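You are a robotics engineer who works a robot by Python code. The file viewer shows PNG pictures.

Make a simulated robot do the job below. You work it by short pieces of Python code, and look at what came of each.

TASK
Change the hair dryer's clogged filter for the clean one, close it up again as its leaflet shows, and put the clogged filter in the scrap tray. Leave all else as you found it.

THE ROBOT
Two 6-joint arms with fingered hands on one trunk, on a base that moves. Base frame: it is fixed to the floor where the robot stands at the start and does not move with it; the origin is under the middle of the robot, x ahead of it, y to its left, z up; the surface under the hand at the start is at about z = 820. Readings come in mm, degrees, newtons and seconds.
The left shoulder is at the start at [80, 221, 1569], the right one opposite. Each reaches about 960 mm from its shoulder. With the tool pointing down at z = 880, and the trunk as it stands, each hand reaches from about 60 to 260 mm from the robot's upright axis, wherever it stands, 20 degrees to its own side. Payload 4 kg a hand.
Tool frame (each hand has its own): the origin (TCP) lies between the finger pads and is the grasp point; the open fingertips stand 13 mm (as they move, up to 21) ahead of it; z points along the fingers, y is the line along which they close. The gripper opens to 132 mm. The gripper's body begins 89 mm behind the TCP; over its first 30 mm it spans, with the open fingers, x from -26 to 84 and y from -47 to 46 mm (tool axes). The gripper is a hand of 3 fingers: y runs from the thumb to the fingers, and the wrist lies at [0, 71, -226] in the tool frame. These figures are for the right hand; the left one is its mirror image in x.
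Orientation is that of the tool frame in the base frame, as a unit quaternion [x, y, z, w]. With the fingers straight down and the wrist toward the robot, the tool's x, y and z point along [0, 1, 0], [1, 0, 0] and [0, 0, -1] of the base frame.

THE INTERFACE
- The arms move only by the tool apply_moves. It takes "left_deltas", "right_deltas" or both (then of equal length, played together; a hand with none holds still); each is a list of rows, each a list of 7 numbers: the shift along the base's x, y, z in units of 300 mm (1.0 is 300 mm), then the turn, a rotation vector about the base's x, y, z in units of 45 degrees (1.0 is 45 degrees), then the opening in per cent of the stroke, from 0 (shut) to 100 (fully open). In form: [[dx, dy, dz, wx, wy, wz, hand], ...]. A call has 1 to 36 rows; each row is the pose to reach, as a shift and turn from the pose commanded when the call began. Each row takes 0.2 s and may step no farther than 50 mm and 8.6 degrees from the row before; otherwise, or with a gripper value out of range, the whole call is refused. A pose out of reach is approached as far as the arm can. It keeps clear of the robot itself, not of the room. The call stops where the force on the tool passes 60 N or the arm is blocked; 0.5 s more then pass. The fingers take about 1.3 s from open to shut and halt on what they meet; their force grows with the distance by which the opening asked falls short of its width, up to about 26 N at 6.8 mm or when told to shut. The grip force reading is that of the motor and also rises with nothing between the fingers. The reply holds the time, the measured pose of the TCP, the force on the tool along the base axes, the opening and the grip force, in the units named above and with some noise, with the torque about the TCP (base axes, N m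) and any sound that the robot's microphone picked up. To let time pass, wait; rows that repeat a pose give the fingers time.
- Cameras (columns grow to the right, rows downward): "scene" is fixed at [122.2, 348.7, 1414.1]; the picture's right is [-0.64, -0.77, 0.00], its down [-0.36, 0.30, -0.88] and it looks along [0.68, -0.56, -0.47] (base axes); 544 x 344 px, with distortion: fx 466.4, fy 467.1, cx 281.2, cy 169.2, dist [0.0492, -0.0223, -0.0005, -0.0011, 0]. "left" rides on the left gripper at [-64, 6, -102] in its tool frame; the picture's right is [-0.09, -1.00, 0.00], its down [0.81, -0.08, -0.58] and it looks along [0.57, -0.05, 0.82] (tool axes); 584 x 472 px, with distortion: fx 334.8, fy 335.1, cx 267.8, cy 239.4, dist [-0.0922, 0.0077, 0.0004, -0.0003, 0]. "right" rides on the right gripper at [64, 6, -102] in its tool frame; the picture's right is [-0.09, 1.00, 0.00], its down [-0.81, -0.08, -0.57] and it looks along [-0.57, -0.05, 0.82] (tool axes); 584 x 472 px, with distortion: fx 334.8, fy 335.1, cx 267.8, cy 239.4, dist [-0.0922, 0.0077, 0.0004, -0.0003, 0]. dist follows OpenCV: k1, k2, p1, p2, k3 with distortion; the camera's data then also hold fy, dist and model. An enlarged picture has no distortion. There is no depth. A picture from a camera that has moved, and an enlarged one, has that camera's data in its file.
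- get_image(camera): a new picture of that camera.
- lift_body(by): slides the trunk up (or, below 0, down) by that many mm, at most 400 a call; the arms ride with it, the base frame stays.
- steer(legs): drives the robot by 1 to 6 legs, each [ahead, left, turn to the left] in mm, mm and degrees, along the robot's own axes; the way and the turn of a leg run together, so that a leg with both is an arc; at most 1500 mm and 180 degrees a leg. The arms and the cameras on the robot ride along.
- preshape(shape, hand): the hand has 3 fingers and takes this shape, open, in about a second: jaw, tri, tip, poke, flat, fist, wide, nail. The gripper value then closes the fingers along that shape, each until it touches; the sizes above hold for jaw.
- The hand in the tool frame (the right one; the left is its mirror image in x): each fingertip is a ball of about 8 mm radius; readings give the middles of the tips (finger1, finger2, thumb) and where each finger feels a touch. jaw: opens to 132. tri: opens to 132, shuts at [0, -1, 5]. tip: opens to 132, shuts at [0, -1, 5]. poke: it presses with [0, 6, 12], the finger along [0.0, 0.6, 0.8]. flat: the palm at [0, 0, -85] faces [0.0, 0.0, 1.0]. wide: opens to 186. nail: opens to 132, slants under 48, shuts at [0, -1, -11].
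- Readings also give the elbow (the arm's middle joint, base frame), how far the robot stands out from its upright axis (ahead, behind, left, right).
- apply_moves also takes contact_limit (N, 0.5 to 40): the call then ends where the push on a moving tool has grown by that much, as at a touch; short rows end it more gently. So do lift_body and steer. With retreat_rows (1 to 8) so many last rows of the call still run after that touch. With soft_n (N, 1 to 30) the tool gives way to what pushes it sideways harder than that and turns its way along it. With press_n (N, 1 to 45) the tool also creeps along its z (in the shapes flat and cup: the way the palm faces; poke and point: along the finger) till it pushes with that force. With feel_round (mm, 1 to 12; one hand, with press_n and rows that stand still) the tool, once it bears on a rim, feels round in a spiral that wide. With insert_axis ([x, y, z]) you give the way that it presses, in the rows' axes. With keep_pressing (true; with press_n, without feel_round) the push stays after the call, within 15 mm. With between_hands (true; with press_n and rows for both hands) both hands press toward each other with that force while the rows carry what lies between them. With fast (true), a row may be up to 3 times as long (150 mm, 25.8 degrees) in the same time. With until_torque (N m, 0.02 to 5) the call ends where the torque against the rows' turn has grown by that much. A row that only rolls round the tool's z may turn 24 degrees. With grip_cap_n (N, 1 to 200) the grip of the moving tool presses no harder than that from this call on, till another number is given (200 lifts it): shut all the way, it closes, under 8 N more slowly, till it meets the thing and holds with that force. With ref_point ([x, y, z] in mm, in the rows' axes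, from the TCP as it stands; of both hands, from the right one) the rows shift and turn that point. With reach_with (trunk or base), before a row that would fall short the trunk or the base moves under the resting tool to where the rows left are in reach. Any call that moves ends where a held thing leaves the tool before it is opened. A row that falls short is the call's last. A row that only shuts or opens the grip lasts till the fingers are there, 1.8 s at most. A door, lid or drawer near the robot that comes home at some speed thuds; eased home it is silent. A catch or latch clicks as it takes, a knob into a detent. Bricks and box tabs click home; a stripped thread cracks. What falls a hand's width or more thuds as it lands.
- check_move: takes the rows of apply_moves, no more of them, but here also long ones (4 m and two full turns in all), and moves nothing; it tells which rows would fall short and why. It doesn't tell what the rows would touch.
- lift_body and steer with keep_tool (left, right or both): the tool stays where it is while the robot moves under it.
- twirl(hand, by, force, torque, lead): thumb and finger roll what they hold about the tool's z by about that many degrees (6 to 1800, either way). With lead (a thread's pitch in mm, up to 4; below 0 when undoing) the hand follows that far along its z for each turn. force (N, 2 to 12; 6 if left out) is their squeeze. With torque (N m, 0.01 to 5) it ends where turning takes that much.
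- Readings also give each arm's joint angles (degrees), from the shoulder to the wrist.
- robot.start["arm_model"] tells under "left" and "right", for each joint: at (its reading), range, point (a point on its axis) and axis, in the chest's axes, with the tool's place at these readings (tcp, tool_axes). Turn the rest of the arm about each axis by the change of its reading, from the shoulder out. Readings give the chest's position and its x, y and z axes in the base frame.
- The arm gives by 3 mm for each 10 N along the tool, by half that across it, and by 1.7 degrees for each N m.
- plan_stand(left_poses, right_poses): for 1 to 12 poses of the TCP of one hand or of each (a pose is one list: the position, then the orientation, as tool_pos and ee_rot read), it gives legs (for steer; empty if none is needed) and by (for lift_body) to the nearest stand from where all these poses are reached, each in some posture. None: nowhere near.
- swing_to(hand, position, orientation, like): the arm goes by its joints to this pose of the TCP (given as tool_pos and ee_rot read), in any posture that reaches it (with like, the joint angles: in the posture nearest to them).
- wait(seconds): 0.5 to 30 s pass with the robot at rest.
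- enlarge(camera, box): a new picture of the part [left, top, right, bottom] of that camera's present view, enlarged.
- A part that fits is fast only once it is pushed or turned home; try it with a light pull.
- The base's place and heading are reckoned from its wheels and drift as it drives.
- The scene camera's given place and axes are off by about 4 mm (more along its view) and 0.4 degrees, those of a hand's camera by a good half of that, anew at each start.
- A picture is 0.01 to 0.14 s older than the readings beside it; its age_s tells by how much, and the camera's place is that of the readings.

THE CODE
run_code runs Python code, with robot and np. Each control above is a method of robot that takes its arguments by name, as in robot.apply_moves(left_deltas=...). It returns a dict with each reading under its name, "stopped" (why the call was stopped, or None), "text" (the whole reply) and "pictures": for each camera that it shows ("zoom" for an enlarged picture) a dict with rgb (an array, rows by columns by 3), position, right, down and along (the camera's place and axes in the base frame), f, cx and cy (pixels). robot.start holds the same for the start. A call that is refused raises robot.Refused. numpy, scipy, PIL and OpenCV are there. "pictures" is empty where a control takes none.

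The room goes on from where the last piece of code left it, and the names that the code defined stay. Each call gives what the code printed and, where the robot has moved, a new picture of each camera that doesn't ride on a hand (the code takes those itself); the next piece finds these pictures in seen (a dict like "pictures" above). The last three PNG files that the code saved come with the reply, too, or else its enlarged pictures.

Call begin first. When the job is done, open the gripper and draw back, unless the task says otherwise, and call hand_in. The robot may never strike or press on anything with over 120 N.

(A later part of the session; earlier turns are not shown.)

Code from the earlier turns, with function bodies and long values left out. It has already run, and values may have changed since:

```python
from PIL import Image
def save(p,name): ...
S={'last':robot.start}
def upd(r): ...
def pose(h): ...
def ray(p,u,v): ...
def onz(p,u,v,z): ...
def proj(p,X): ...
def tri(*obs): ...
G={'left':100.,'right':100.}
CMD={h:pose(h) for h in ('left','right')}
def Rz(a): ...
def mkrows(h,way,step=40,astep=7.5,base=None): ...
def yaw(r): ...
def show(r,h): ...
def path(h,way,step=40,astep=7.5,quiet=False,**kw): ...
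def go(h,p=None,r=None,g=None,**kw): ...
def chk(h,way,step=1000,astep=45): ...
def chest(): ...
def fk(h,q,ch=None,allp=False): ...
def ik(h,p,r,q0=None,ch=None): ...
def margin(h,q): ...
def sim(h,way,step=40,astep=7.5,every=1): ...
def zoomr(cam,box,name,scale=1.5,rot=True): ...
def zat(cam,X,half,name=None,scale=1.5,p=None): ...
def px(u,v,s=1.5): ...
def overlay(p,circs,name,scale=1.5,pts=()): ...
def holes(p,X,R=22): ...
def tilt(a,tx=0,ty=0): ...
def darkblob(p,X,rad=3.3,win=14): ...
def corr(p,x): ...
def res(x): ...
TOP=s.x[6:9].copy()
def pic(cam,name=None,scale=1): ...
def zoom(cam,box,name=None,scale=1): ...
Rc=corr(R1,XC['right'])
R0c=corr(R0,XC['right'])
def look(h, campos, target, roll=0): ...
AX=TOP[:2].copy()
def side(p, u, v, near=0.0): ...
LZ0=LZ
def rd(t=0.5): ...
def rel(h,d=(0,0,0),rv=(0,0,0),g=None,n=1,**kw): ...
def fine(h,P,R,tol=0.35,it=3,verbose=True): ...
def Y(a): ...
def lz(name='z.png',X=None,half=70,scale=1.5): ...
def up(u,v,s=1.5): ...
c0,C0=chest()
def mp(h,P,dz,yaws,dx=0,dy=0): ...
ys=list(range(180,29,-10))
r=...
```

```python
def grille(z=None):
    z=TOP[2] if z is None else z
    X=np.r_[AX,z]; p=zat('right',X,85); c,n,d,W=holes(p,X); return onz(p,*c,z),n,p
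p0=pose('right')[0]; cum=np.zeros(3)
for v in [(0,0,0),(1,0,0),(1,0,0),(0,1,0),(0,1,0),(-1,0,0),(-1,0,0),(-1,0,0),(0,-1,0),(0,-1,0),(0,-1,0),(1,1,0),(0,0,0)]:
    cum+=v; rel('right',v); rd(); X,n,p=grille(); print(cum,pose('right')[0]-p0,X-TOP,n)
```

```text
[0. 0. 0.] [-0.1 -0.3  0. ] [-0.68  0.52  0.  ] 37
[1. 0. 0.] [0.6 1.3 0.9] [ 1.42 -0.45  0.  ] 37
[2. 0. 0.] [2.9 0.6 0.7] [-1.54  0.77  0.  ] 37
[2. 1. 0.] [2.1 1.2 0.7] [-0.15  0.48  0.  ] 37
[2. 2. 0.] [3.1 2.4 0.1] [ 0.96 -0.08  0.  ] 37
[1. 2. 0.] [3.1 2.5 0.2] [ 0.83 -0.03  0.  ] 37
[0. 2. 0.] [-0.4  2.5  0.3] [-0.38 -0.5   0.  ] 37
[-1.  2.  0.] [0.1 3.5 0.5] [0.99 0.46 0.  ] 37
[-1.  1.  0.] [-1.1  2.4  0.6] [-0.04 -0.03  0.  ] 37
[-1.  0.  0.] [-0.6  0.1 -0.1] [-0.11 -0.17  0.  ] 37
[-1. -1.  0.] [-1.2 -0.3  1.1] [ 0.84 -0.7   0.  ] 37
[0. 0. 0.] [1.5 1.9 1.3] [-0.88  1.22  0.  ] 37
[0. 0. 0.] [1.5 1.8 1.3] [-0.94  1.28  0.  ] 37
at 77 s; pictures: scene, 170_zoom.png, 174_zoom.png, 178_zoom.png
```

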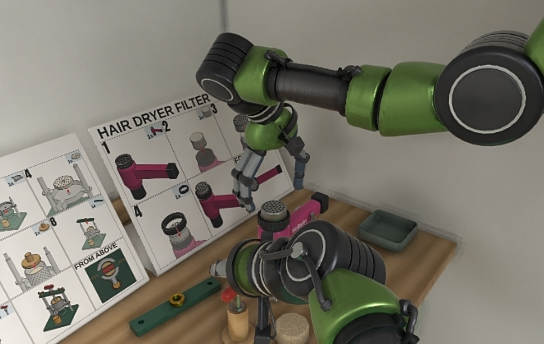

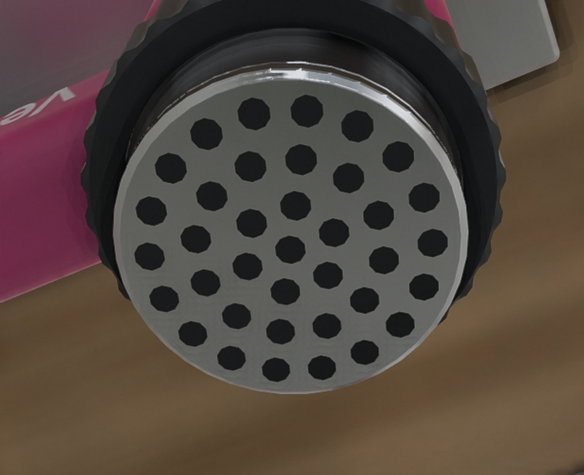

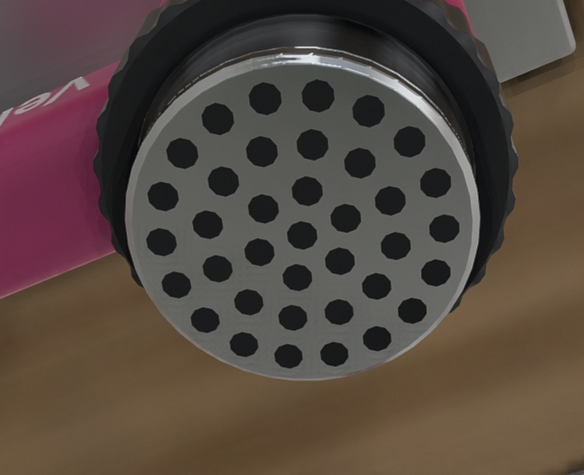

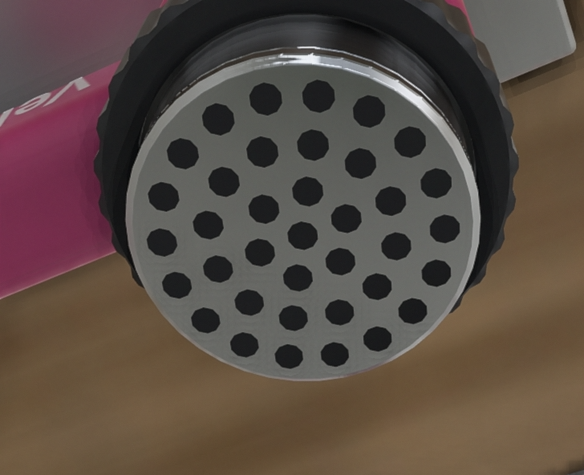

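```python
CMD['right']=(p0+[0.6,0.8,0.5],pose('right')[1]); print(CMD['right'][0])
go('right',np.r_[AX,1000],Y(76))
r=go('right',np.r_[AX,961],step=10,contact_limit=5)
print(S['last']['right_fingertips'])
lz(half=90); pic('right','r.png',1.5);
```

```text
[ 660.   -82.9 1008.6]
right t 78.3 pos [ 661.1  -83.9 1000. ] rv [ 0.   -0.17 76.11] F [0.2, -0.1, 1.1] T [0.04, 0.01, 0.0] gap 90.1 gf 0.1 J [-19.0, 43.9, 0.0, 44.5, -34.8, -108.9, -62.4] STOP None
    {"right joints allow a turn about the tool's z of": [40.0, -110.0]}
right t 80.5 pos [659.7 -82.5 959.8] rv [ 0.   -0.17 76.11] F [-0.2, -0.1, 0.0] T [-0.02, 0.01, -0.01] gap 90.1 gf 0.0 J [-19.1, 46.7, 0.0, 32.6, -33.4, -101.5, -57.1] STOP None
    {"right joints allow a turn about the tool's z of": [10.0, -110.0]}
[[11.6, 51.2, 6.0], [-12.4, 52.0, 6.3], [0.4, -53.2, 3.3]]
at 80 s; pictures: scene, z.png, r.png
```

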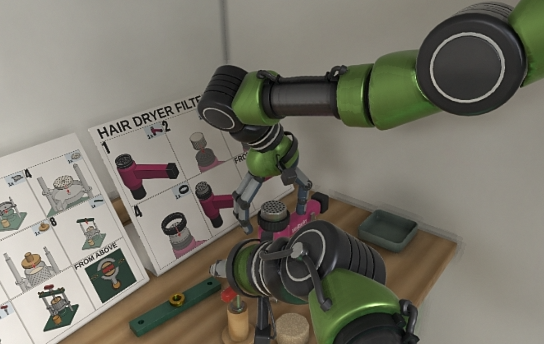

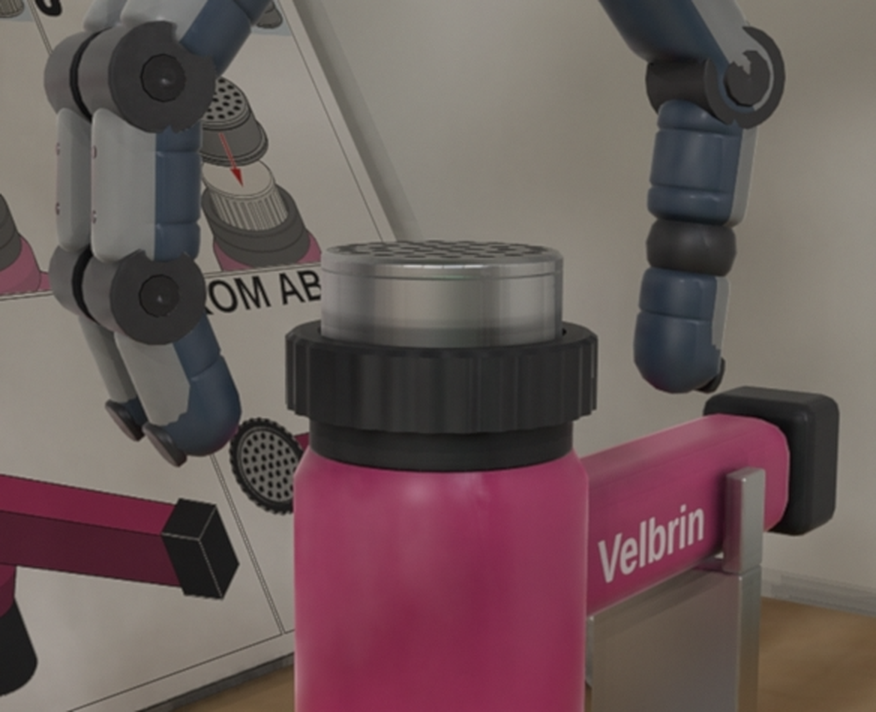

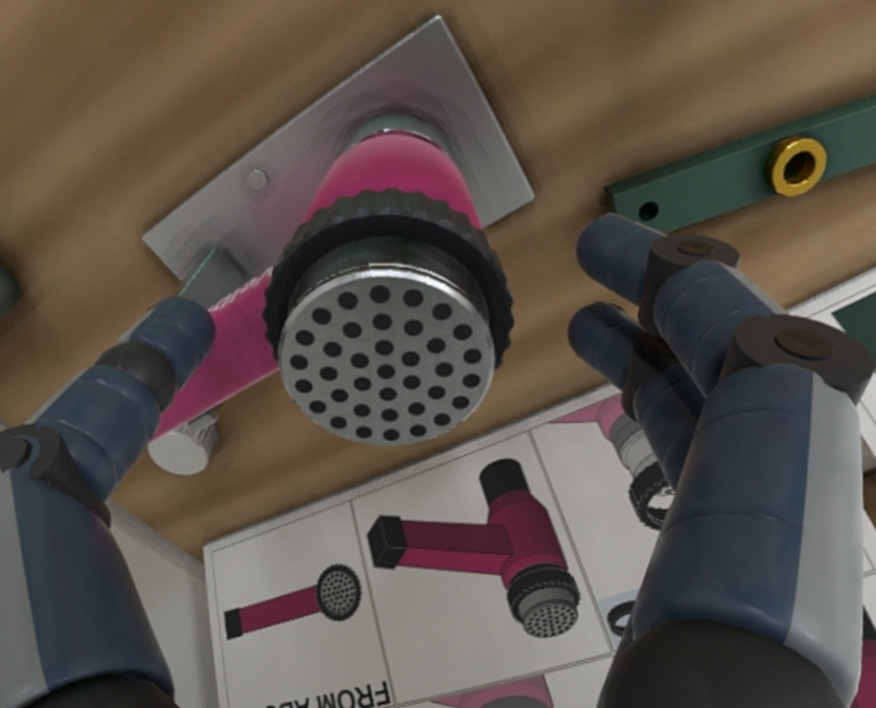

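```python
def tips(h='right'):
    p,q=pose(h); return p+q.apply(np.array(S['last'][h+'_fingertips']))
p=pic('right'); overlay(p,[(np.r_[AX,954],29)],'r.png',1.5,pts=tips())
ZG=961
for a in (100,124,148,172,148,124,100,76):
    r=go('right',np.r_[AX,ZG],Y(a),quiet=True,contact_limit=6)
    X,n,p=grille(); pp,qq=pose('right')
    print(a,r['stopped'],'read',pp-np.r_[AX,ZG],'true',(pp-(X-TOP))[:2]-AX,n,yaw(qq),r['right_wrist_force'])
```

```text
100 None read [ 0.05 -0.13  0.9 ] true [0.58 0.78] 37 [ 0.   -0.37 99.98] [-1.2, 0.2, 0.1]
124 None read [-0.35  0.37  0.9 ] true [-1.18 -0.04] 37 [  0.5    0.1  123.97] [0.8, -0.2, -0.3]
148 None read [ 0.85 -0.53 -0.4 ] true [ 2.48 -0.02] 37 [  0.65   0.22 147.9 ] [0.5, 0.3, 0.5]
172 None read [ 0.25 -0.53  0.7 ] true [1.07 0.91] 38 [  0.37  -0.61 171.97] [-0.6, 0.3, 0.0]
148 None read [1.25 0.47 1.3 ] true [1.61 1.65] 37 [  0.11  -0.11 147.74] [-0.2, 0.0, 0.2]
124 None read [-0.75 -1.13 -1.6 ] true [ 0.88 -0.5 ] 37 [  0.2   -0.4  124.08] [1.1, 0.5, -0.4]
100 None read [-0.45 -1.03 -1.9 ] true [-0.79 -0.01] 37 [ 0.18 -0.18 99.76] [-0.1, 0.3, -0.6]
76 None read [-0.15  1.37 -0.2 ] true [0.11 2.51] 37 [ 0.09 -0.09 76.11] [-0.4, -0.7, -0.2]
at 92 s; pictures: scene, r.png
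```

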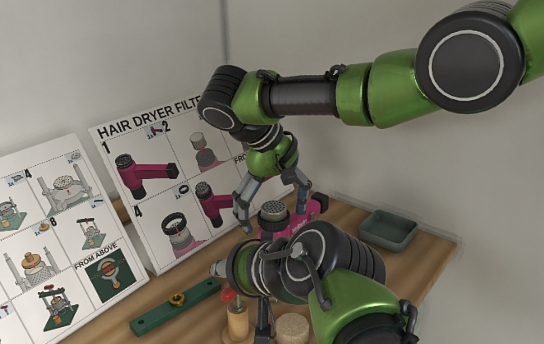

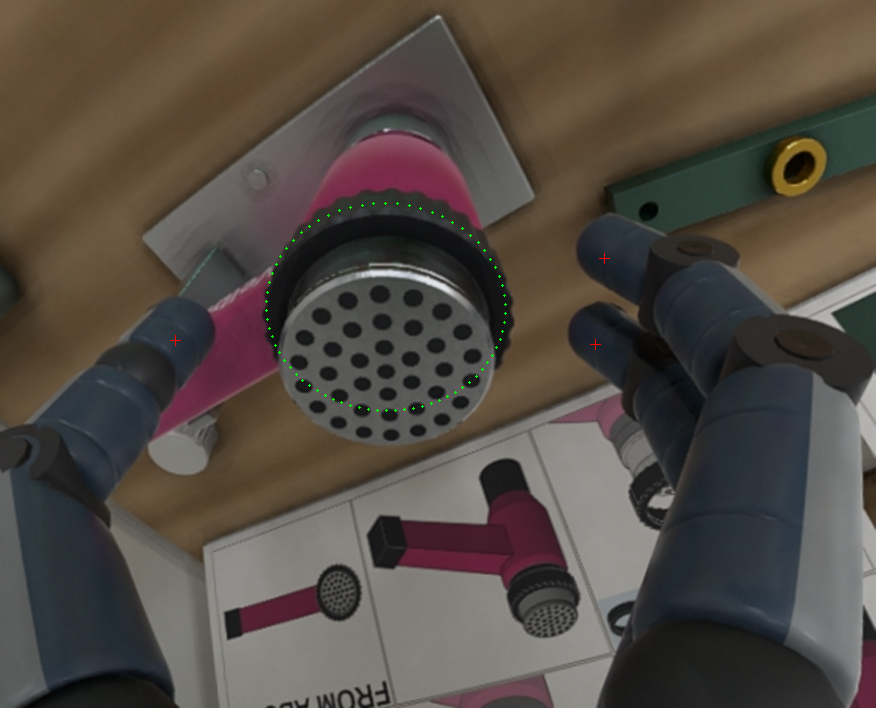

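```python
def grip(h,g,n=2,**kw):
    r=upd(robot.apply_moves(**{h+'_deltas':[[0,0,0,0,0,0,float(g)]]*n},**kw)); G[h]=g; return r
def FT(h='right',t=1.0):
    r=rd(t); p,q=pose(h); F=np.array(r[h+'_wrist_force']); T=np.array(r[h+'_torque'])
    print('  pos',p,'yaw',yaw(q),'F',F,'Ftool',q.inv().apply(F),'T',T,'gap',r[h+'_finger_gap'],'gf',r[h+'_finger_force'],{k:v for k,v in r.items() if 'touch' in k or 'sound' in k or 'hear' in k}); return F,T
FT()
r=grip('right',52); r=grip('right',0,3,grip_cap_n=8); print(r['text'])
FT(); lz(half=90); pic('right','r.png',1.5);
```

```text
pos [659.4 -82.  960.6] yaw [ 0.09 -0.09 76.11] F [-0.2  1.4 -0.4] Ftool [0.53 1.31 0.4 ] T [ 0.   -0.01  0.03] gap 90.1 gf 0.0 {}
time_s: 96.2
left_tool_pos: [525.8, 35.4, 979.8]
left_ee_rot: [0.844, -0.363, 0.375, 0.122]
left_wrist_force: [0.0, 1.1, 0.4]
left_mean force: [0.2, 0.09, 0.06]
left_torque: [-0.02, 0.02, -0.02]
left_finger_gap: 131.8
left_finger_force: 0.0
left_shape: jaw
left_fingertips: [[-12.2, 74.3, 4.9], [11.8, 73.5, 5.3], [-1.1, -75.1, 3.8]]
left_joint angles: [-25.6, -12.7, 0.0, 106.7, -40.5, -44.6, -76.7]
left_elbow: [39.3, 240.4, 1146.6]
right_tool_pos: [659.4, -82.2, 960.4]
right_ee_rot: [0.121, 0.993, 0.001, 0.0]
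right_wrist_force: [0.0, -0.4, -0.1]
right_mean force: [-0.15, -0.31, 0.34]
right_torque: [0.03, -0.01, -0.02]
right_finger_gap: 51.5
right_finger_force: 7.6
right_shape: jaw
right_fingertips: [[12.0, 33.3, 4.7], [-12.2, 33.3, 5.7], [1.0, -35.8, 3.7]]
right_touch: [[10.3, 27.2, 4.7], [-9.4, 26.8, 5.9], [-1.0, -28.4, 4.0]]
right_joint angles: [-19.0, 46.9, 0.0, 32.2, -33.3, -101.3, -57.0]
right_elbow: [363.2, -122.0, 1290.1]
right joints allow a turn about the tool's z of: [10.0, -110.0]
trunk travel left (down, up): [-772.0, 68.0]
robot x, y, heading: [-1.1, 1.8, 0.2]
stands out: [733.0, 290.0, 317.0, 311.0]
chest position: [3.8, -0.9, 1518.9]
chest axes: [[1.0, 0.0, -0.0025], [0.0, 1.0, -0.0003], [0.0025, 0.0003, 1.0]]
  pos [659.4 -82.2 960.4] yaw [ 0.09 -0.09 76.11] F [0.  0.1 0.1] Ftool [ 0.02  0.1  -0.1 ] T [ 0.02 -0.01 -0.01] gap 51.5 gf 7.8 {'right_touch': [[9.9, 27.1, 4.9], [-10.1, 27.0, 5.2], [-1.4, -29.2, 4.6]]}
at 97 s; pictures: scene, z.png, r.png
```

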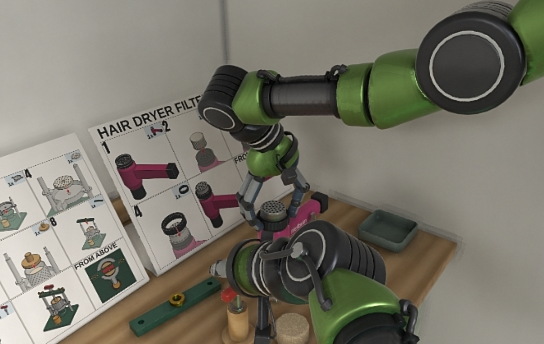

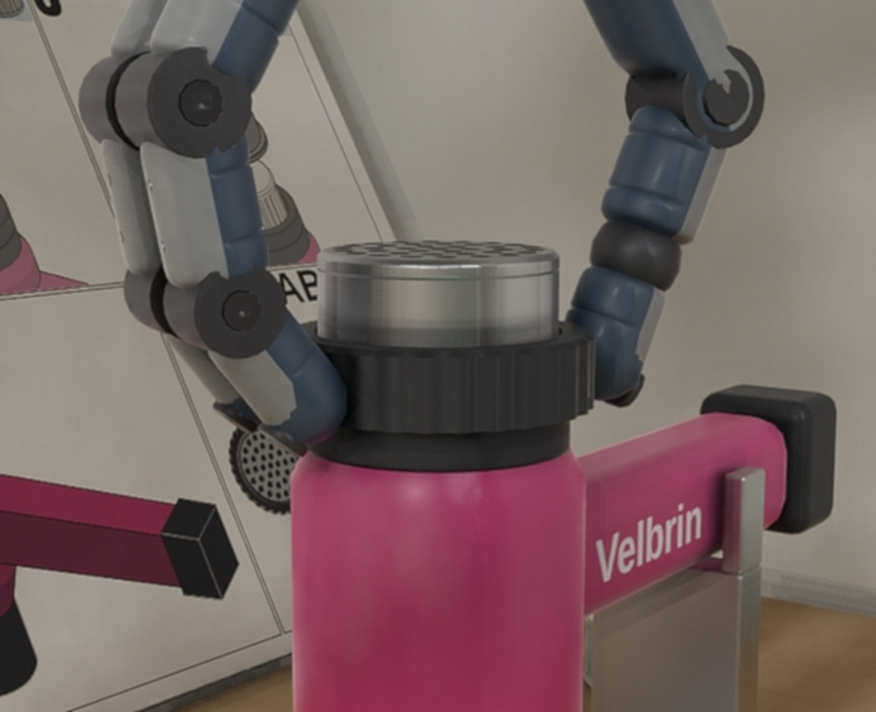

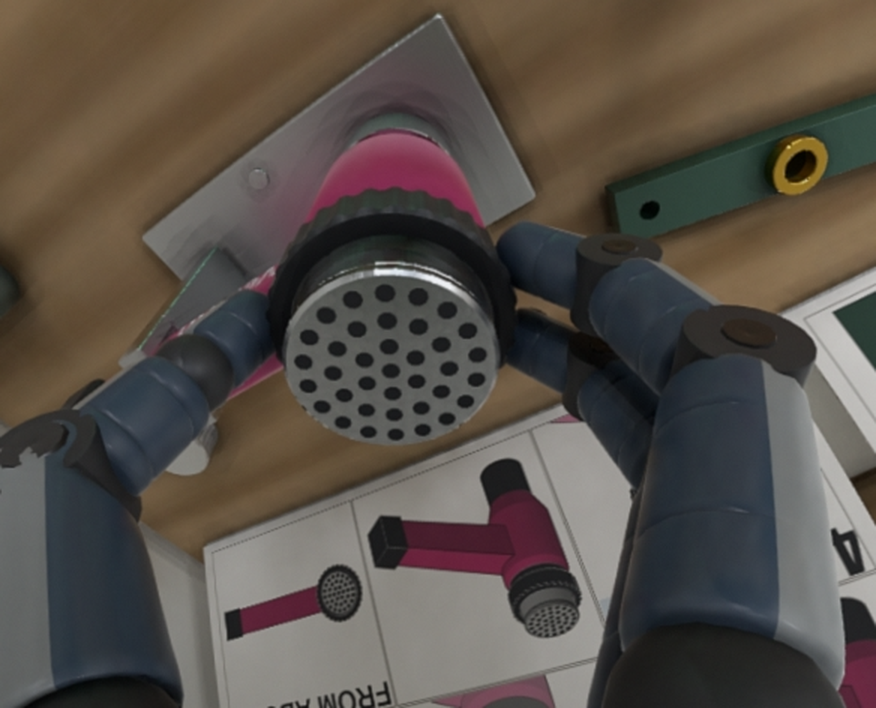

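```python
r=grip('right',0,2,grip_cap_n=20); FT()
for a in (79,82,86,92):
    r=go('right',np.r_[AX,ZG],Y(a),quiet=True,astep=2,until_torque=0.9); print(a,r['stopped']); FT(t=0.5)
    if r['stopped']: break
lz(half=90); pic('right','r.png',1.5);
```

```text
pos [660.8 -83.3 960.4] yaw [ 0.17 -0.17 75.98] F [-0.4 -0.5  0.2] Ftool [ 0.27 -0.58 -0.2 ] T [ 0.04 -0.03 -0.04] gap 50.6 gf 19.8 {'right_touch': [[10.1, 26.7, 4.5], [-9.4, 27.9, 5.2], [-0.6, -29.1, 3.0]]}
79 None
  pos [660.5 -82.7 960.6] yaw [ 0.35 -0.18 78.75] F [-1.6 -0.2  0.9] Ftool [ 1.53 -0.5  -0.9 ] T [ 0.01 -0.01 -0.03] gap 50.6 gf 20.0 {'right_touch': [[10.2, 27.0, 4.8], [-10.7, 27.8, 4.8], [-0.8, -29.0, 3.0]]}
82 None
  pos [660.7 -82.8 960.6] yaw [ 0.18 -0.18 81.98] F [-1.6 -0.9  0.8] Ftool [ 1.46 -1.11 -0.8 ] T [ 0.05  0.   -0.03] gap 50.6 gf 20.5 {'right_touch': [[10.3, 27.1, 5.0], [-10.7, 27.9, 4.6], [-1.1, -29.3, 3.4]]}
86 None
  pos [660.9 -82.7 960.8] yaw [ 0.36 -0.18 85.87] F [-0.8 -0.3  0.4] Ftool [ 0.78 -0.35 -0.4 ] T [ 0.07 -0.01 -0.02] gap 50.6 gf 19.7 {'right_touch': [[9.7, 27.0, 4.7], [-10.8, 28.0, 5.0], [-1.5, -29.1, 2.8]]}
92 None
  pos [660.4 -83.4 960.9] yaw [ 0.18 -0.18 91.83] F [ 0.5 -0.2 -1.5] Ftool [-0.49 -0.22  1.5 ] T [ 0.08  0.01 -0.06] gap 50.6 gf 19.4 {'right_touch': [[9.9, 27.5, 5.8], [-10.3, 28.1, 4.5], [-1.5, -28.6, 2.8]]}
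at 105 s; pictures: scene, z.png, r.png
```

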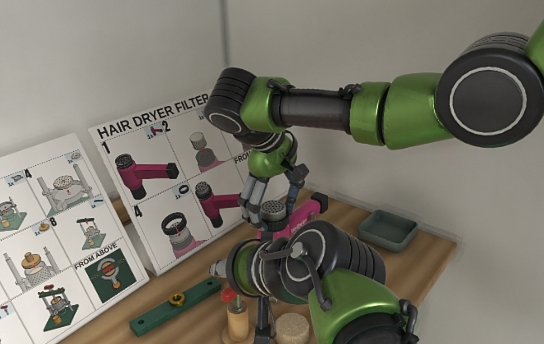

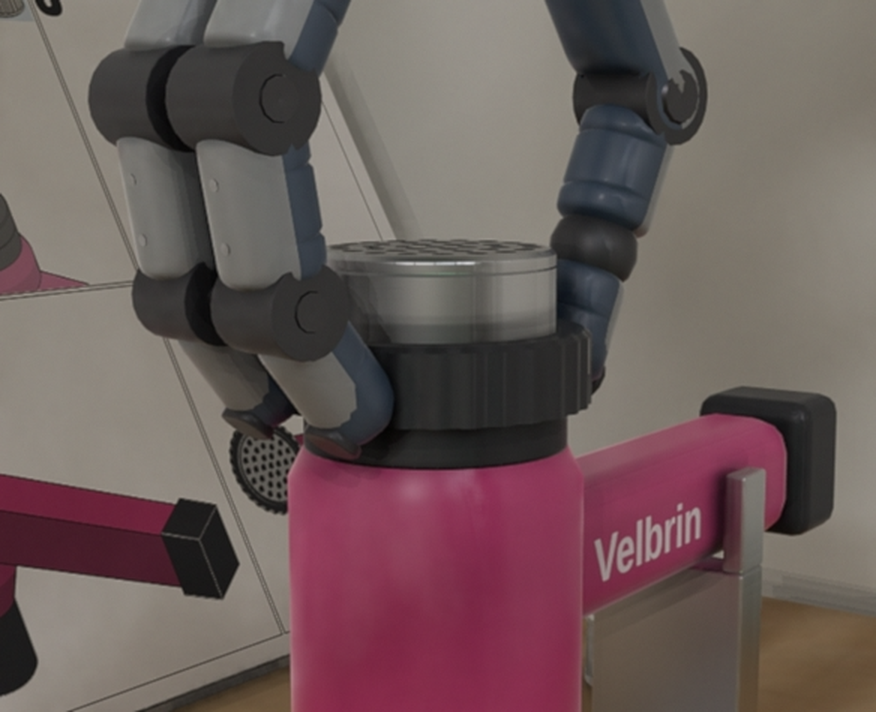

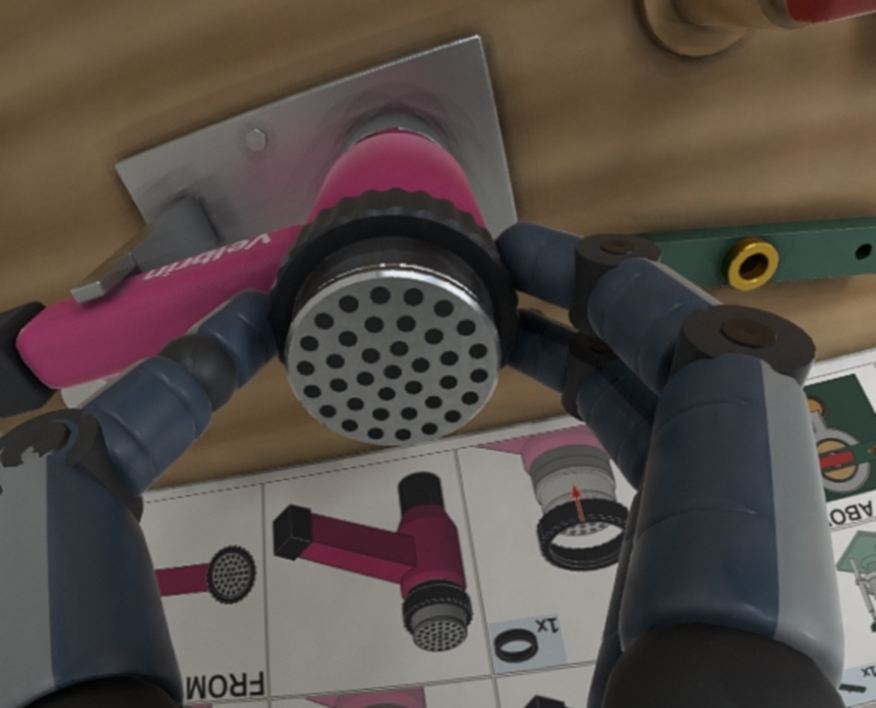

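```python
for a in (112,132,152,172):
    r=go('right',np.r_[AX,ZG],Y(a),quiet=True,astep=5,until_torque=0.4); print(a,r['stopped'],{k:v for k,v in r.items() if 'sound' in k}); FT(t=0.5)
    if r['stopped']: break
TURN=yaw(pose('right')[1])[2]-76
grip('right',62); FT(t=0.5)
p=lz(half=60); pic('right','r.png',1.5);
```

```text
112 None {}
  pos [660.7 -84.3 960.7] yaw [  0.1   -0.1  112.01] F [-0.5 -0.4 -1.2] Ftool [ 0.61 -0.19  1.2 ] T [0.13 0.07 0.02] gap 50.7 gf 20.3 {'right_touch': [[9.6, 26.5, 5.0], [-11.1, 27.7, 4.9], [-0.8, -28.9, 2.5]]}
132 None {}
  pos [660.6 -84.9 960.9] yaw [  0.61  -0.2  131.73] F [-0.7  0.9 -1.4] Ftool [-0.08  1.13  1.41] T [ 0.05  0.05 -0.06] gap 50.7 gf 20.5 {'right_touch': [[9.5, 27.1, 5.1], [-10.6, 28.7, 4.5], [-0.7, -29.1, 3.1]]}
152 None {}
  pos [661.1 -84.2 962.1] yaw [  0.44  -0.44 151.85] F [-0.1  0.2 -0.8] Ftool [-0.13  0.18  0.8 ] T [ 0.01  0.01 -0.06] gap 50.7 gf 19.9 {'right_touch': [[10.3, 26.8, 4.9], [-10.7, 28.6, 4.9], [-0.7, -28.7, 2.9]]}
172 None {}
  pos [661.1 -83.9 962.1] yaw [  0.37  -0.37 171.97] F [-0.3  0.1 -0.9] Ftool [-0.05  0.31  0.9 ] T [-0.01 -0.01 -0.02] gap 50.7 gf 19.7 {'right_touch': [[9.8, 27.0, 4.5], [-10.8, 27.8, 4.9], [-1.6, -29.3, 3.4]]}
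  pos [659.6 -83.9 960.1] yaw [  0.37  -0.37 172.05] F [-0.1  1.1  0. ] Ftool [-1.08  0.25  0.01] T [-0.02  0.01  0.02] gap 80.4 gf 0.1 {}
at 115 s; pictures: scene, z.png, r.png
```

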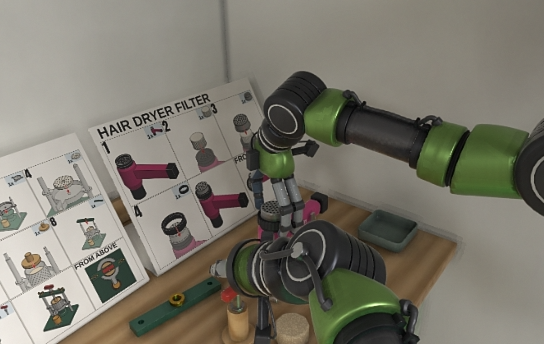

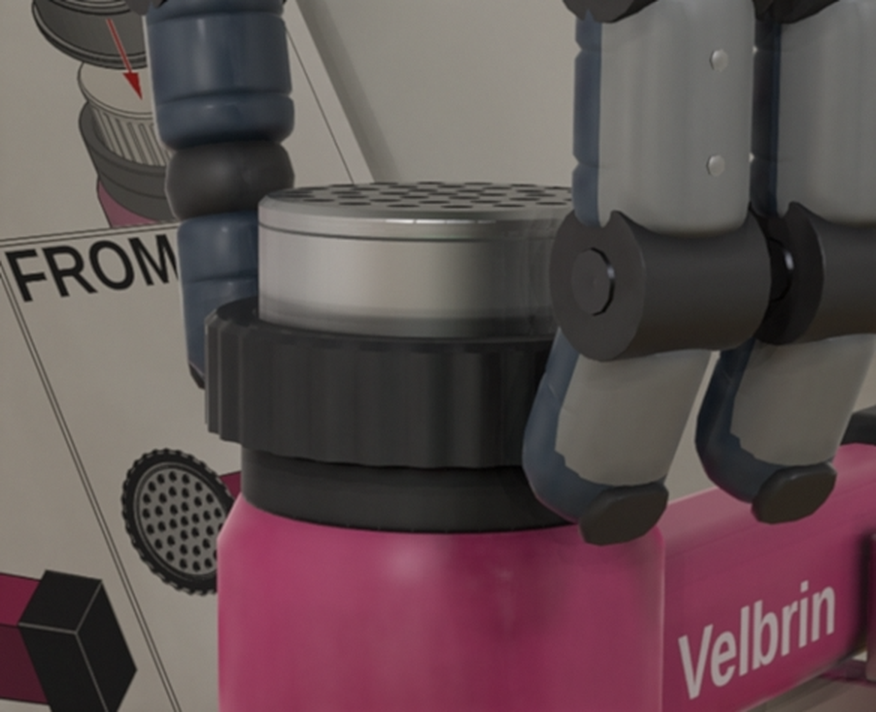

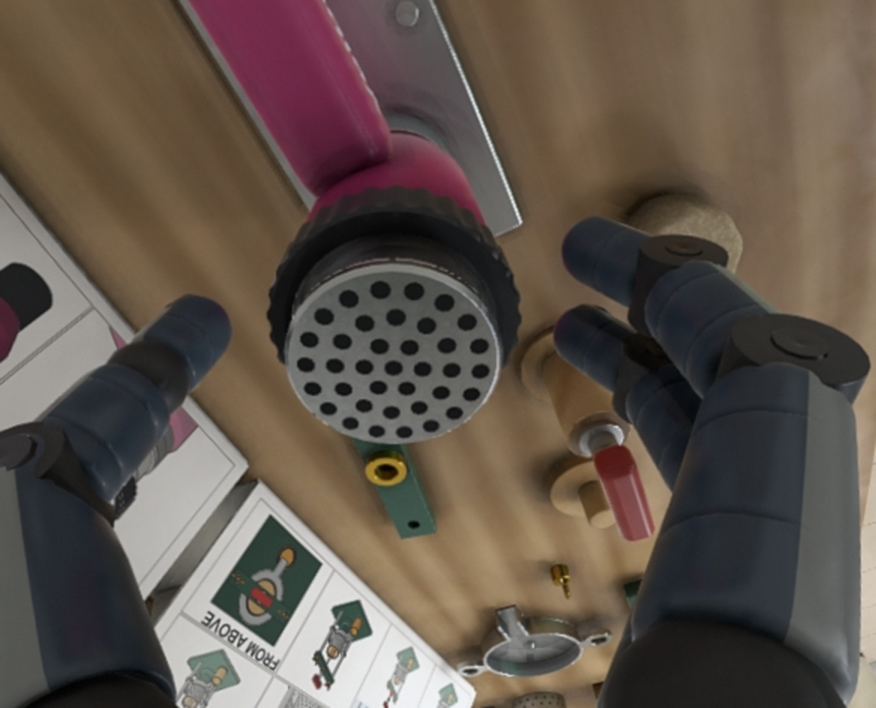

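```python
def ringh(p=None,name=None):
    p=p or zat('left',np.r_[AX,960],60)
    im=p['rgb'].astype(float); u=int(proj(p,np.r_[AX,955])[0,0])
    col=im[:,u-12:u+12].mean(1); pink=col[:,0]-col[:,1]; br=col.mean(1)
    v0=int(proj(p,np.r_[AX,925])[0,1])
    v=v0
    th=pink[v0]*0.4
    while pink[v]>th: v+=1
    vp=v-1+(pink[v-1]-th)/(pink[v-1]-pink[v])
    v=int(vp)+70; base=np.median(br[v-10:v+10]); g=np.diff(br); 
    while br[v]<base+22: v+=1
    zp=side(p,u,vp,25)[1]; zt=side(p,u,v-0.5,22.3)[1]
    if name: Image.fromarray(p['rgb']).rotate(180).resize((876,708),Image.LANCZOS).save(name)
    return round(zp,2),round(zt,2),round(zt-zp,2)
print('start',ringh(LZ0))
def stroke(a0,a1,z0,z1,tq=0.4,cap=15,astep=6):
    r=grip('right',0,2,grip_cap_n=cap)
    r=go('right',np.r_[AX,z1],Y(a1),quiet=True,astep=astep,until_torque=tq)
    print(r['stopped'],{k:v for k,v in r.items() if 'sound' in k}); FT(t=0.5); return r
LOG=[]
go('right',np.r_[AX,ZG],Y(76),quiet=True,contact_limit=6); print(TURN,ringh())
for i in range(3):
    r=stroke(76,172,ZG,ZG+0.4); TURN+=yaw(pose('right')[1])[2]-76
    if r['stopped']: break
    grip('right',62); ZG+=0.5
    r=go('right',np.r_[AX,ZG],Y(76),quiet=True); print(TURN,ringh(name='z.png'))
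```

```text
start (np.float64(942.97), np.float64(964.31), np.float64(21.34))
95.97232518231974 (np.float64(942.83), np.float64(965.14), np.float64(22.31))
None {}
  pos [659.7 -83.5 961.8] yaw [  0.24   0.   171.97] F [0.3 2.9 0.2] Ftool [-2.91  0.11 -0.2 ] T [ 0.01 -0.08 -0.03] gap 50.6 gf 15.2 {'right_touch': [[10.9, 29.2, 5.0], [-9.3, 27.0, 3.9], [0.3, -27.9, 4.0]]}
191.9452268804063 (np.float64(942.94), np.float64(965.88), np.float64(22.95))
None {}
  pos [658.8 -83.6 962.5] yaw [  0.37  -0.37 171.89] F [-0.8 -0.1 -0.2] Ftool [0.21 0.78 0.2 ] T [0.02 0.05 0.02] gap 49.8 gf 14.9 {'right_touch': [[8.5, 26.6, 5.2], [-8.7, 26.9, 4.9], [-0.2, -29.0, 4.3]]}
287.83100965006884 (np.float64(942.78), np.float64(966.5), np.float64(23.72))
None {}
  pos [658.8 -83.9 962. ] yaw [  0.12  -0.12 171.72] F [-0.2 -0.3  3.3] Ftool [ 0.32  0.16 -3.3 ] T [-0.01  0.08 -0.02] gap 51.2 gf 15.4 {'right_touch': [[9.8, 26.3, 5.4], [-10.6, 28.2, 4.3], [-0.5, -28.7, 2.4]]}
383.55574025339865 (np.float64(942.75), np.float64(967.18), np.float64(24.43))
at 152 s; pictures: scene, z.png
```

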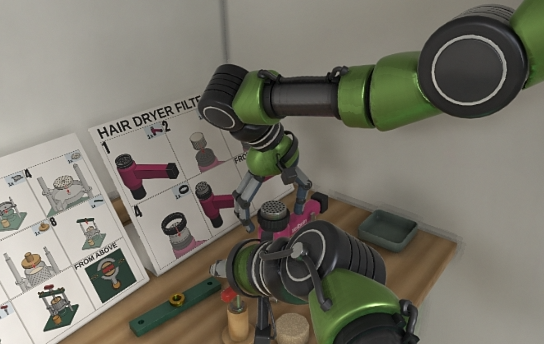

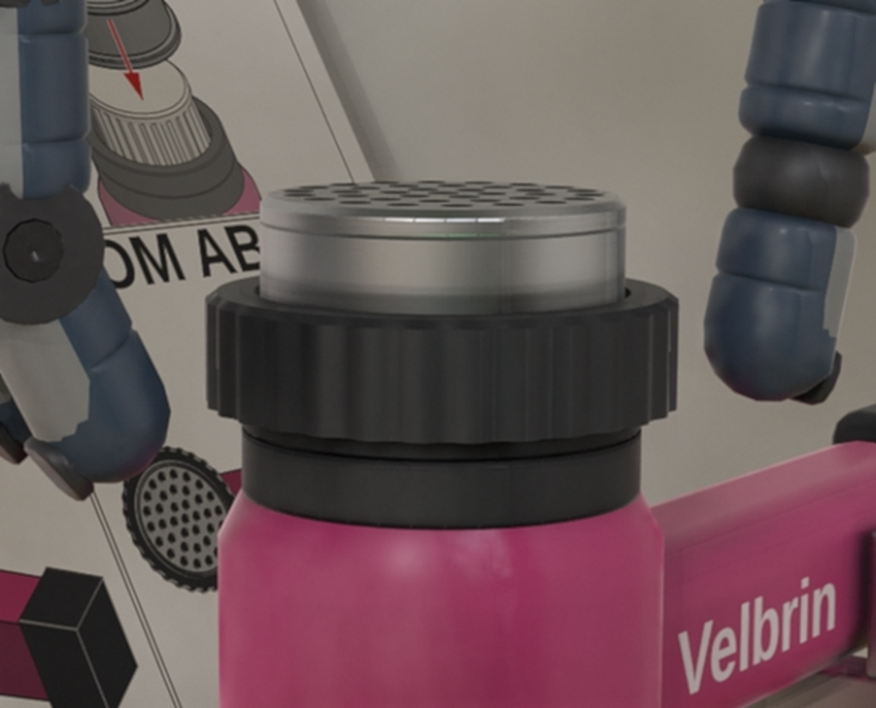

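```python
ZG=964; go('right',np.r_[AX,ZG],Y(76),quiet=True); hprev=24.43
for i in range(4):
    r=stroke(76,172,ZG,ZG+0.8); TURN+=yaw(pose('right')[1])[2]-76
    if r['stopped']: break
    grip('right',62); ZG+=0.8
    r=go('right',np.r_[AX,ZG],Y(76),quiet=True); h=ringh(name='z.png'); print(TURN,h)
    if abs(h[2]-hprev-0.8)>0.35: break
    hprev=h[2]
```

```text
None {}
  pos [659.9 -83.2 964.9] yaw [  0.61  -0.37 171.97] F [0.1 0.8 0.5] Ftool [-0.81  0.02 -0.5 ] T [ 0.04  0.03 -0.04] gap 51.3 gf 14.9 {'right_touch': [[10.8, 28.3, 4.7], [-10.4, 27.6, 5.2], [1.0, -28.0, 4.3]]}
479.5274065677612 (np.float64(942.58), np.float64(967.93), np.float64(25.35))
None {}
  pos [659.4 -82.4 965.6] yaw [  0.24   0.   171.72] F [ 1.5  0.2 -0.1] Ftool [-0.41 -1.46  0.1 ] T [-0.03 -0.1  -0.05] gap 50.9 gf 15.0 {'right_touch': [[8.4, 29.4, 5.5], [-8.8, 28.6, 4.8], [0.8, -28.0, 3.5]]}
575.2520549428289 (np.float64(942.58), np.float64(968.78), np.float64(26.2))
None {}
  pos [659.9 -83.5 966. ] yaw [  0.37  -0.37 171.97] F [-0.1  0.8  0. ] Ftool [-0.78  0.21  0.  ] T [ 0.   -0.02  0.  ] gap 51.0 gf 15.4 {'right_touch': [[8.5, 28.5, 5.1], [-9.2, 28.1, 5.7], [0.0, -28.3, 4.3]]}
671.2243801251486 (np.float64(942.71), np.float64(969.47), np.float64(26.76))
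None {}
  pos [659.2 -83.9 966.3] yaw [  0.73  -0.24 171.97] F [1.  0.5 0.4] Ftool [-0.64 -0.92 -0.41] T [ 0.03 -0.02 -0.02] gap 50.9 gf 15.3 {'right_touch': [[10.3, 26.6, 5.0], [-11.3, 27.4, 5.0], [-0.7, -27.2, 3.3]]}
767.1957993660087 (np.float64(942.54), np.float64(969.81), np.float64(27.27))
at 198 s; pictures: scene, z.png
```

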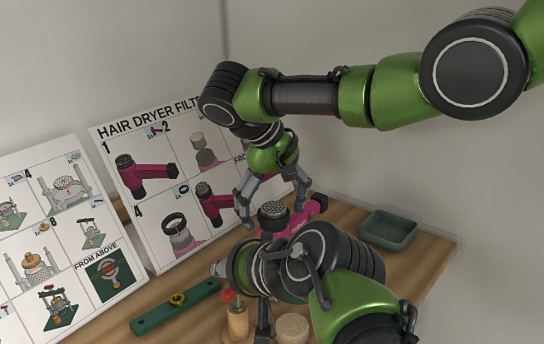

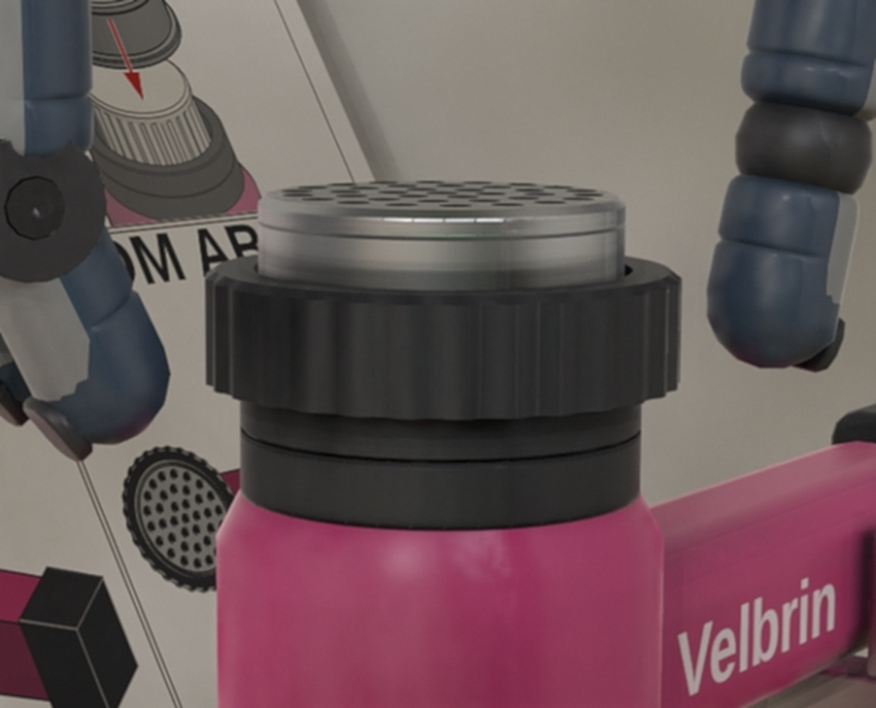

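```python
ZG=967; go('right',np.r_[AX,ZG],Y(76),quiet=True)
grip('right',0,2,grip_cap_n=10); FT()
r=go('right',np.r_[AX,ZG+3],Y(86),step=1,quiet=True); print(r['stopped']); FT(); print(ringh(name='z.png'))
```

```text
pos [659.9 -83.4 965.7] yaw [ 0.   -0.17 75.98] F [ 0.6 -0.7  0. ] Ftool [-0.75 -0.53  0.  ] T [ 0.01  0.02 -0.02] gap 50.8 gf 10.4 {'right_touch': [[10.3, 30.0, 5.5], [-9.0, 27.3, 4.7], [0.8, -28.1, 3.7]]}
None
  pos [660.4 -83.1 970.1] yaw [ 0.18 -0.18 85.76] F [-0.2  0.7  0.8] Ftool [ 0.25  0.69 -0.8 ] T [-0.01 -0.01 -0.01] gap 50.8 gf 10.3 {'right_touch': [[10.1, 28.8, 5.3], [-8.9, 28.5, 5.2], [0.4, -27.2, 3.8]]}
(np.float64(942.49), np.float64(972.71), np.float64(30.22))
at 203 s; pictures: scene, z.png
```

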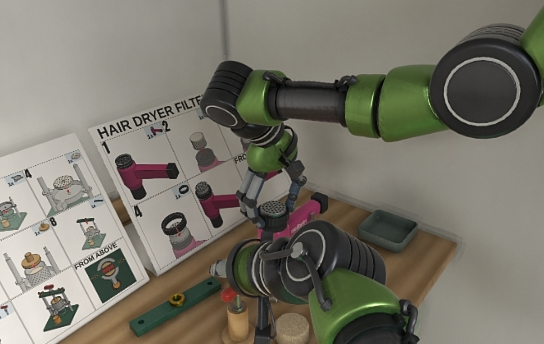

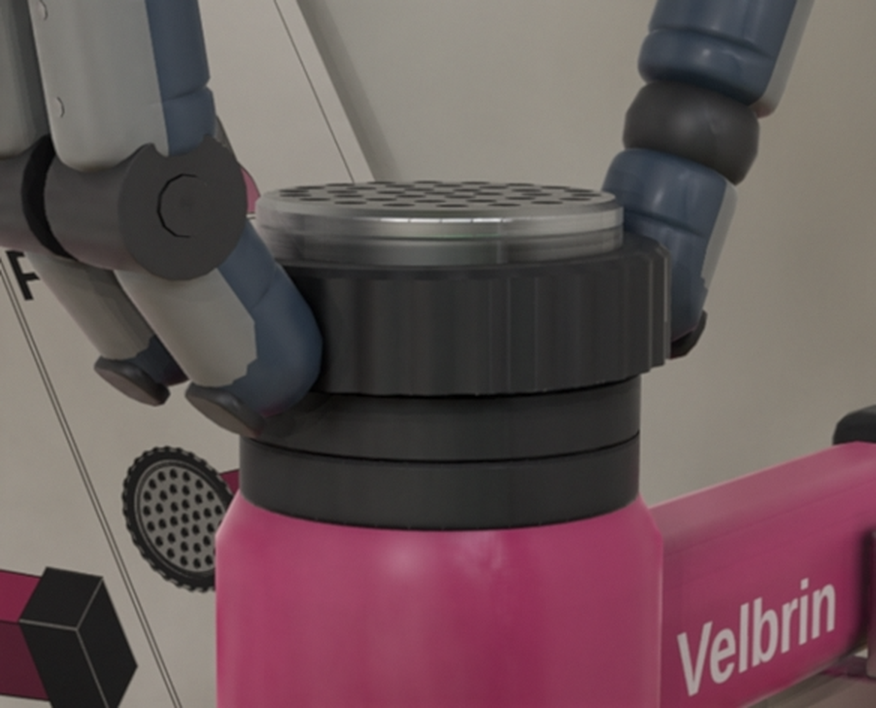

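```python
r=go('right',np.r_[AX,980],step=2,quiet=True,contact_limit=3); print(r['stopped']); FT(); lz('z0.png',X=np.r_[AX,970])
if not r['stopped']:
    r=go('right',np.r_[AX,1005],step=4,quiet=True,contact_limit=3); print(r['stopped']); FT(); LZ1=lz('z1.png',X=np.r_[AX,975],half=60)
    RH=pic('right','r.png',1.5)
```

```text
None
  pos [660.8 -83.4 979.5] yaw [ 0.18 -0.18 85.76] F [-0.2  0.3 -0.2] Ftool [0.22 0.28 0.2 ] T [ 0.01 -0.04  0.04] gap 50.8 gf 10.1 {'right_touch': [[9.8, 29.5, 5.9], [-8.5, 27.5, 4.2], [2.0, -27.2, 4.1]]}
None
  pos [ 659.5  -84.3 1004.2] yaw [ 0.18 -0.18 85.76] F [ 0.1 -0.7 -0.8] Ftool [-0.15 -0.69  0.8 ] T [-0.01 -0.01  0.01] gap 50.8 gf 10.4 {'right_touch': [[10.0, 28.5, 6.1], [-8.6, 28.4, 5.2], [0.3, -26.9, 3.8]]}
at 208 s; pictures: scene, z0.png, z1.png, r.png
```

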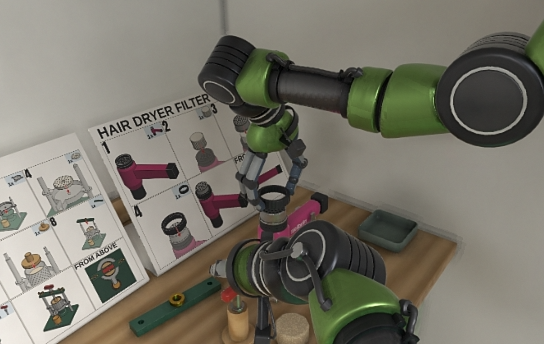

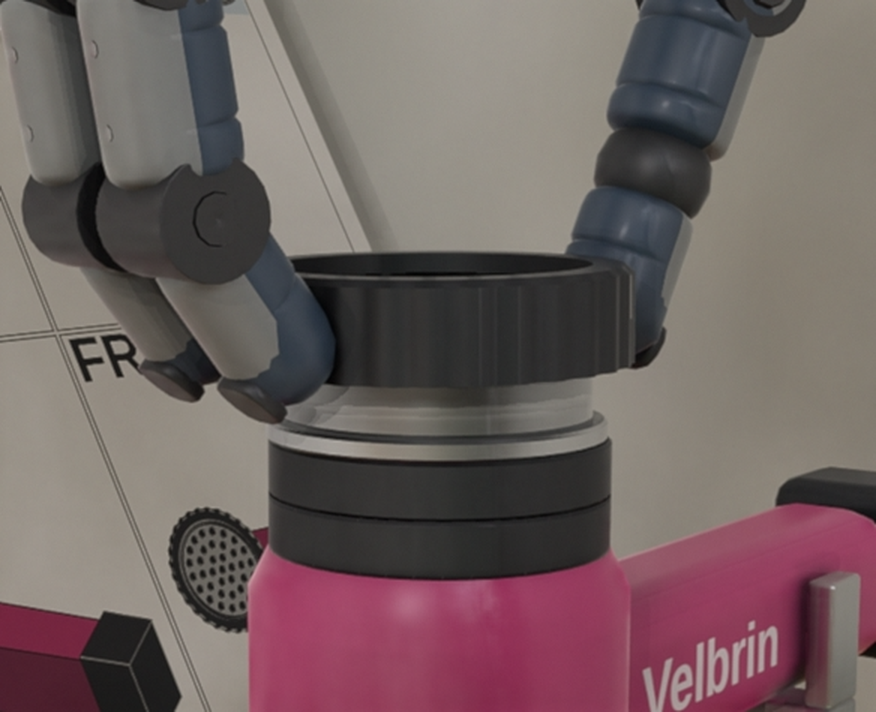

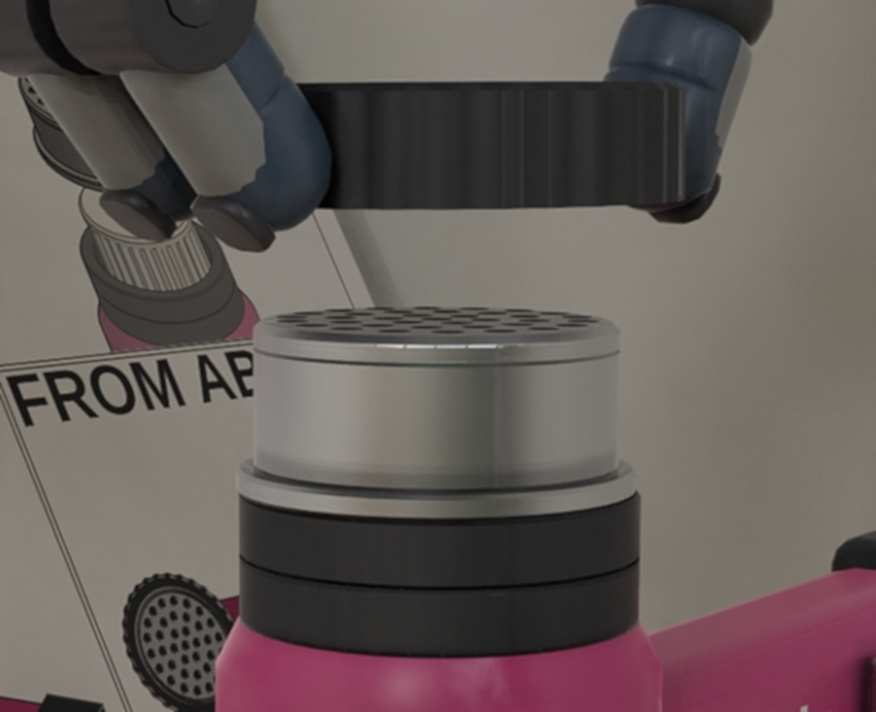

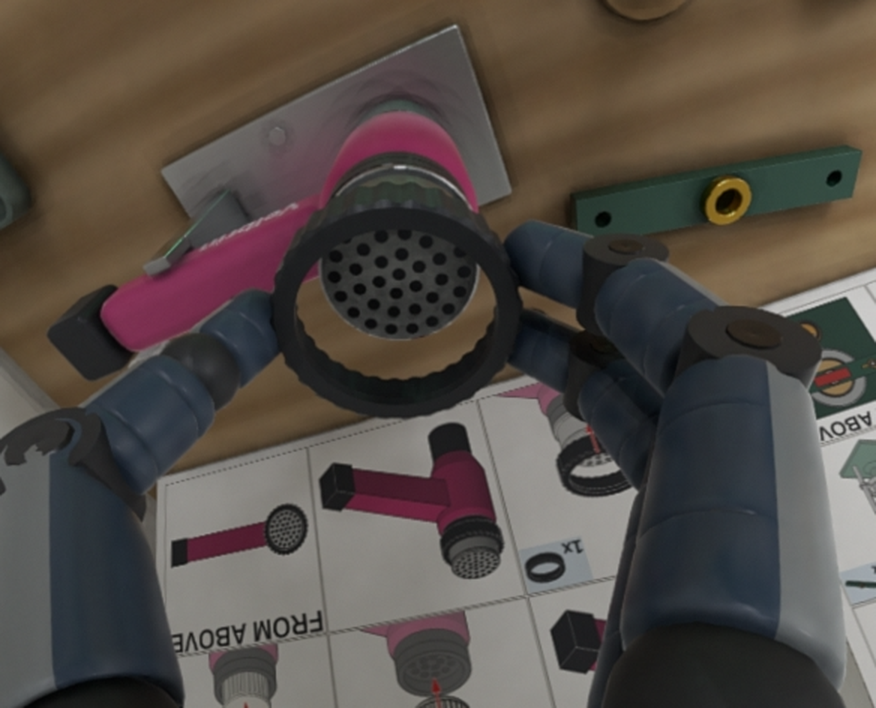

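```python
for nm,uv,z in [('st1',(317,197),826),('st2',(528,209),826),('potato',(611,133),840),('tr1',(60,37),848),('tr2',(198,35),848),('tr3',(209,178),848),('tr4',(88,178),848)]:
    print(nm,onz(Rc,*px(*uv),z))
for nm,uv,z in [('tr a',(176,125),848),('tr b',(297,76),848),('tr c',(334,198),848),('tr d',(224,229),848),('edge1',(160,249),820),('edge2',(10,0),820)]:
    print(nm,onz(R0c,*uv,z))
for nm,uv,nr in [('neck top front',(438,517),25),('flange top front',(438,497),24.5),('cap top front',(438,345),21.5),('body top',(438,657),25),('flL',(238,480),0),('flR',(637,480),0),('nkL',(239,530),0),('nkR',(640,530),0),('ring bottom',(450,208),29),('ring top',(450,85),29),('nail',(255,252),38)]:
    print(nm,side(LZ1,*up(*uv),nr))
c0,C0=chest()
print(' '*12+''.join('%4d'%a for a in ys))
for P in ([545,-180,835],[510,-255,840],[545,-180,1000],[510,-255,1000],[606,-358,860]): print(P,mp('right',P,0,ys))
```

```text
st1 [ 644.89 -213.18  826.  ]
st2 [604.62 -45.27 826.  ]
potato [528.63 -14.41 840.  ]
tr1 [ 573.71 -405.62  848.  ]
tr2 [ 550.56 -311.29  848.  ]
tr3 [ 645.25 -293.69  848.  ]
tr4 [ 669.47 -386.51  848.  ]
tr a [ 558.07 -317.85  848.  ]
tr b [ 644.67 -293.61  848.  ]
tr c [ 670.18 -386.78  848.  ]
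tr d [ 577.76 -408.31  848.  ]
edge1 [ 503.78 -444.19  820.  ]
edge2 [ 451.86 -222.77  820.  ]
neck top front [  0.28 958.2 ]
flange top front [  0.28 960.41]
cap top front [  0.26 977.35]
body top [  0.3  942.03]
flL [-24.31 958.6 ]
flR [ 24.8  958.65]
nkL [-24.25 952.36]
nkR [ 25.25 952.41]
ring bottom [  1.55 993.06]
ring top [   1.53 1006.32]
nail [-19.11 988.77]
             180 170 160 150 140 130 120 110 100  90  80  70  60  50  40  30
[545, -180, 835]    0  17  32  45  56  50  43  37  32  26  22  18  14  12  10   9
[510, -255, 840]  -15   1  17  32  45  53  47  41  34  28  23  18  13   9   6   3
[545, -180, 1000]   -2   9  20  31  32  27  21  16  10   4   0  -6 -11 -15 -19 -22
[510, -255, 1000]  -13  -1  10  21  31  31  25  20  14   8   2  -3  -8 -13 -18 -22
[606, -358, 860]  -32 -15   1  17  32  45  47  43  39  35  29  23  14   x   x   x
at 208 s; pictures: none, as the robot has not moved
```

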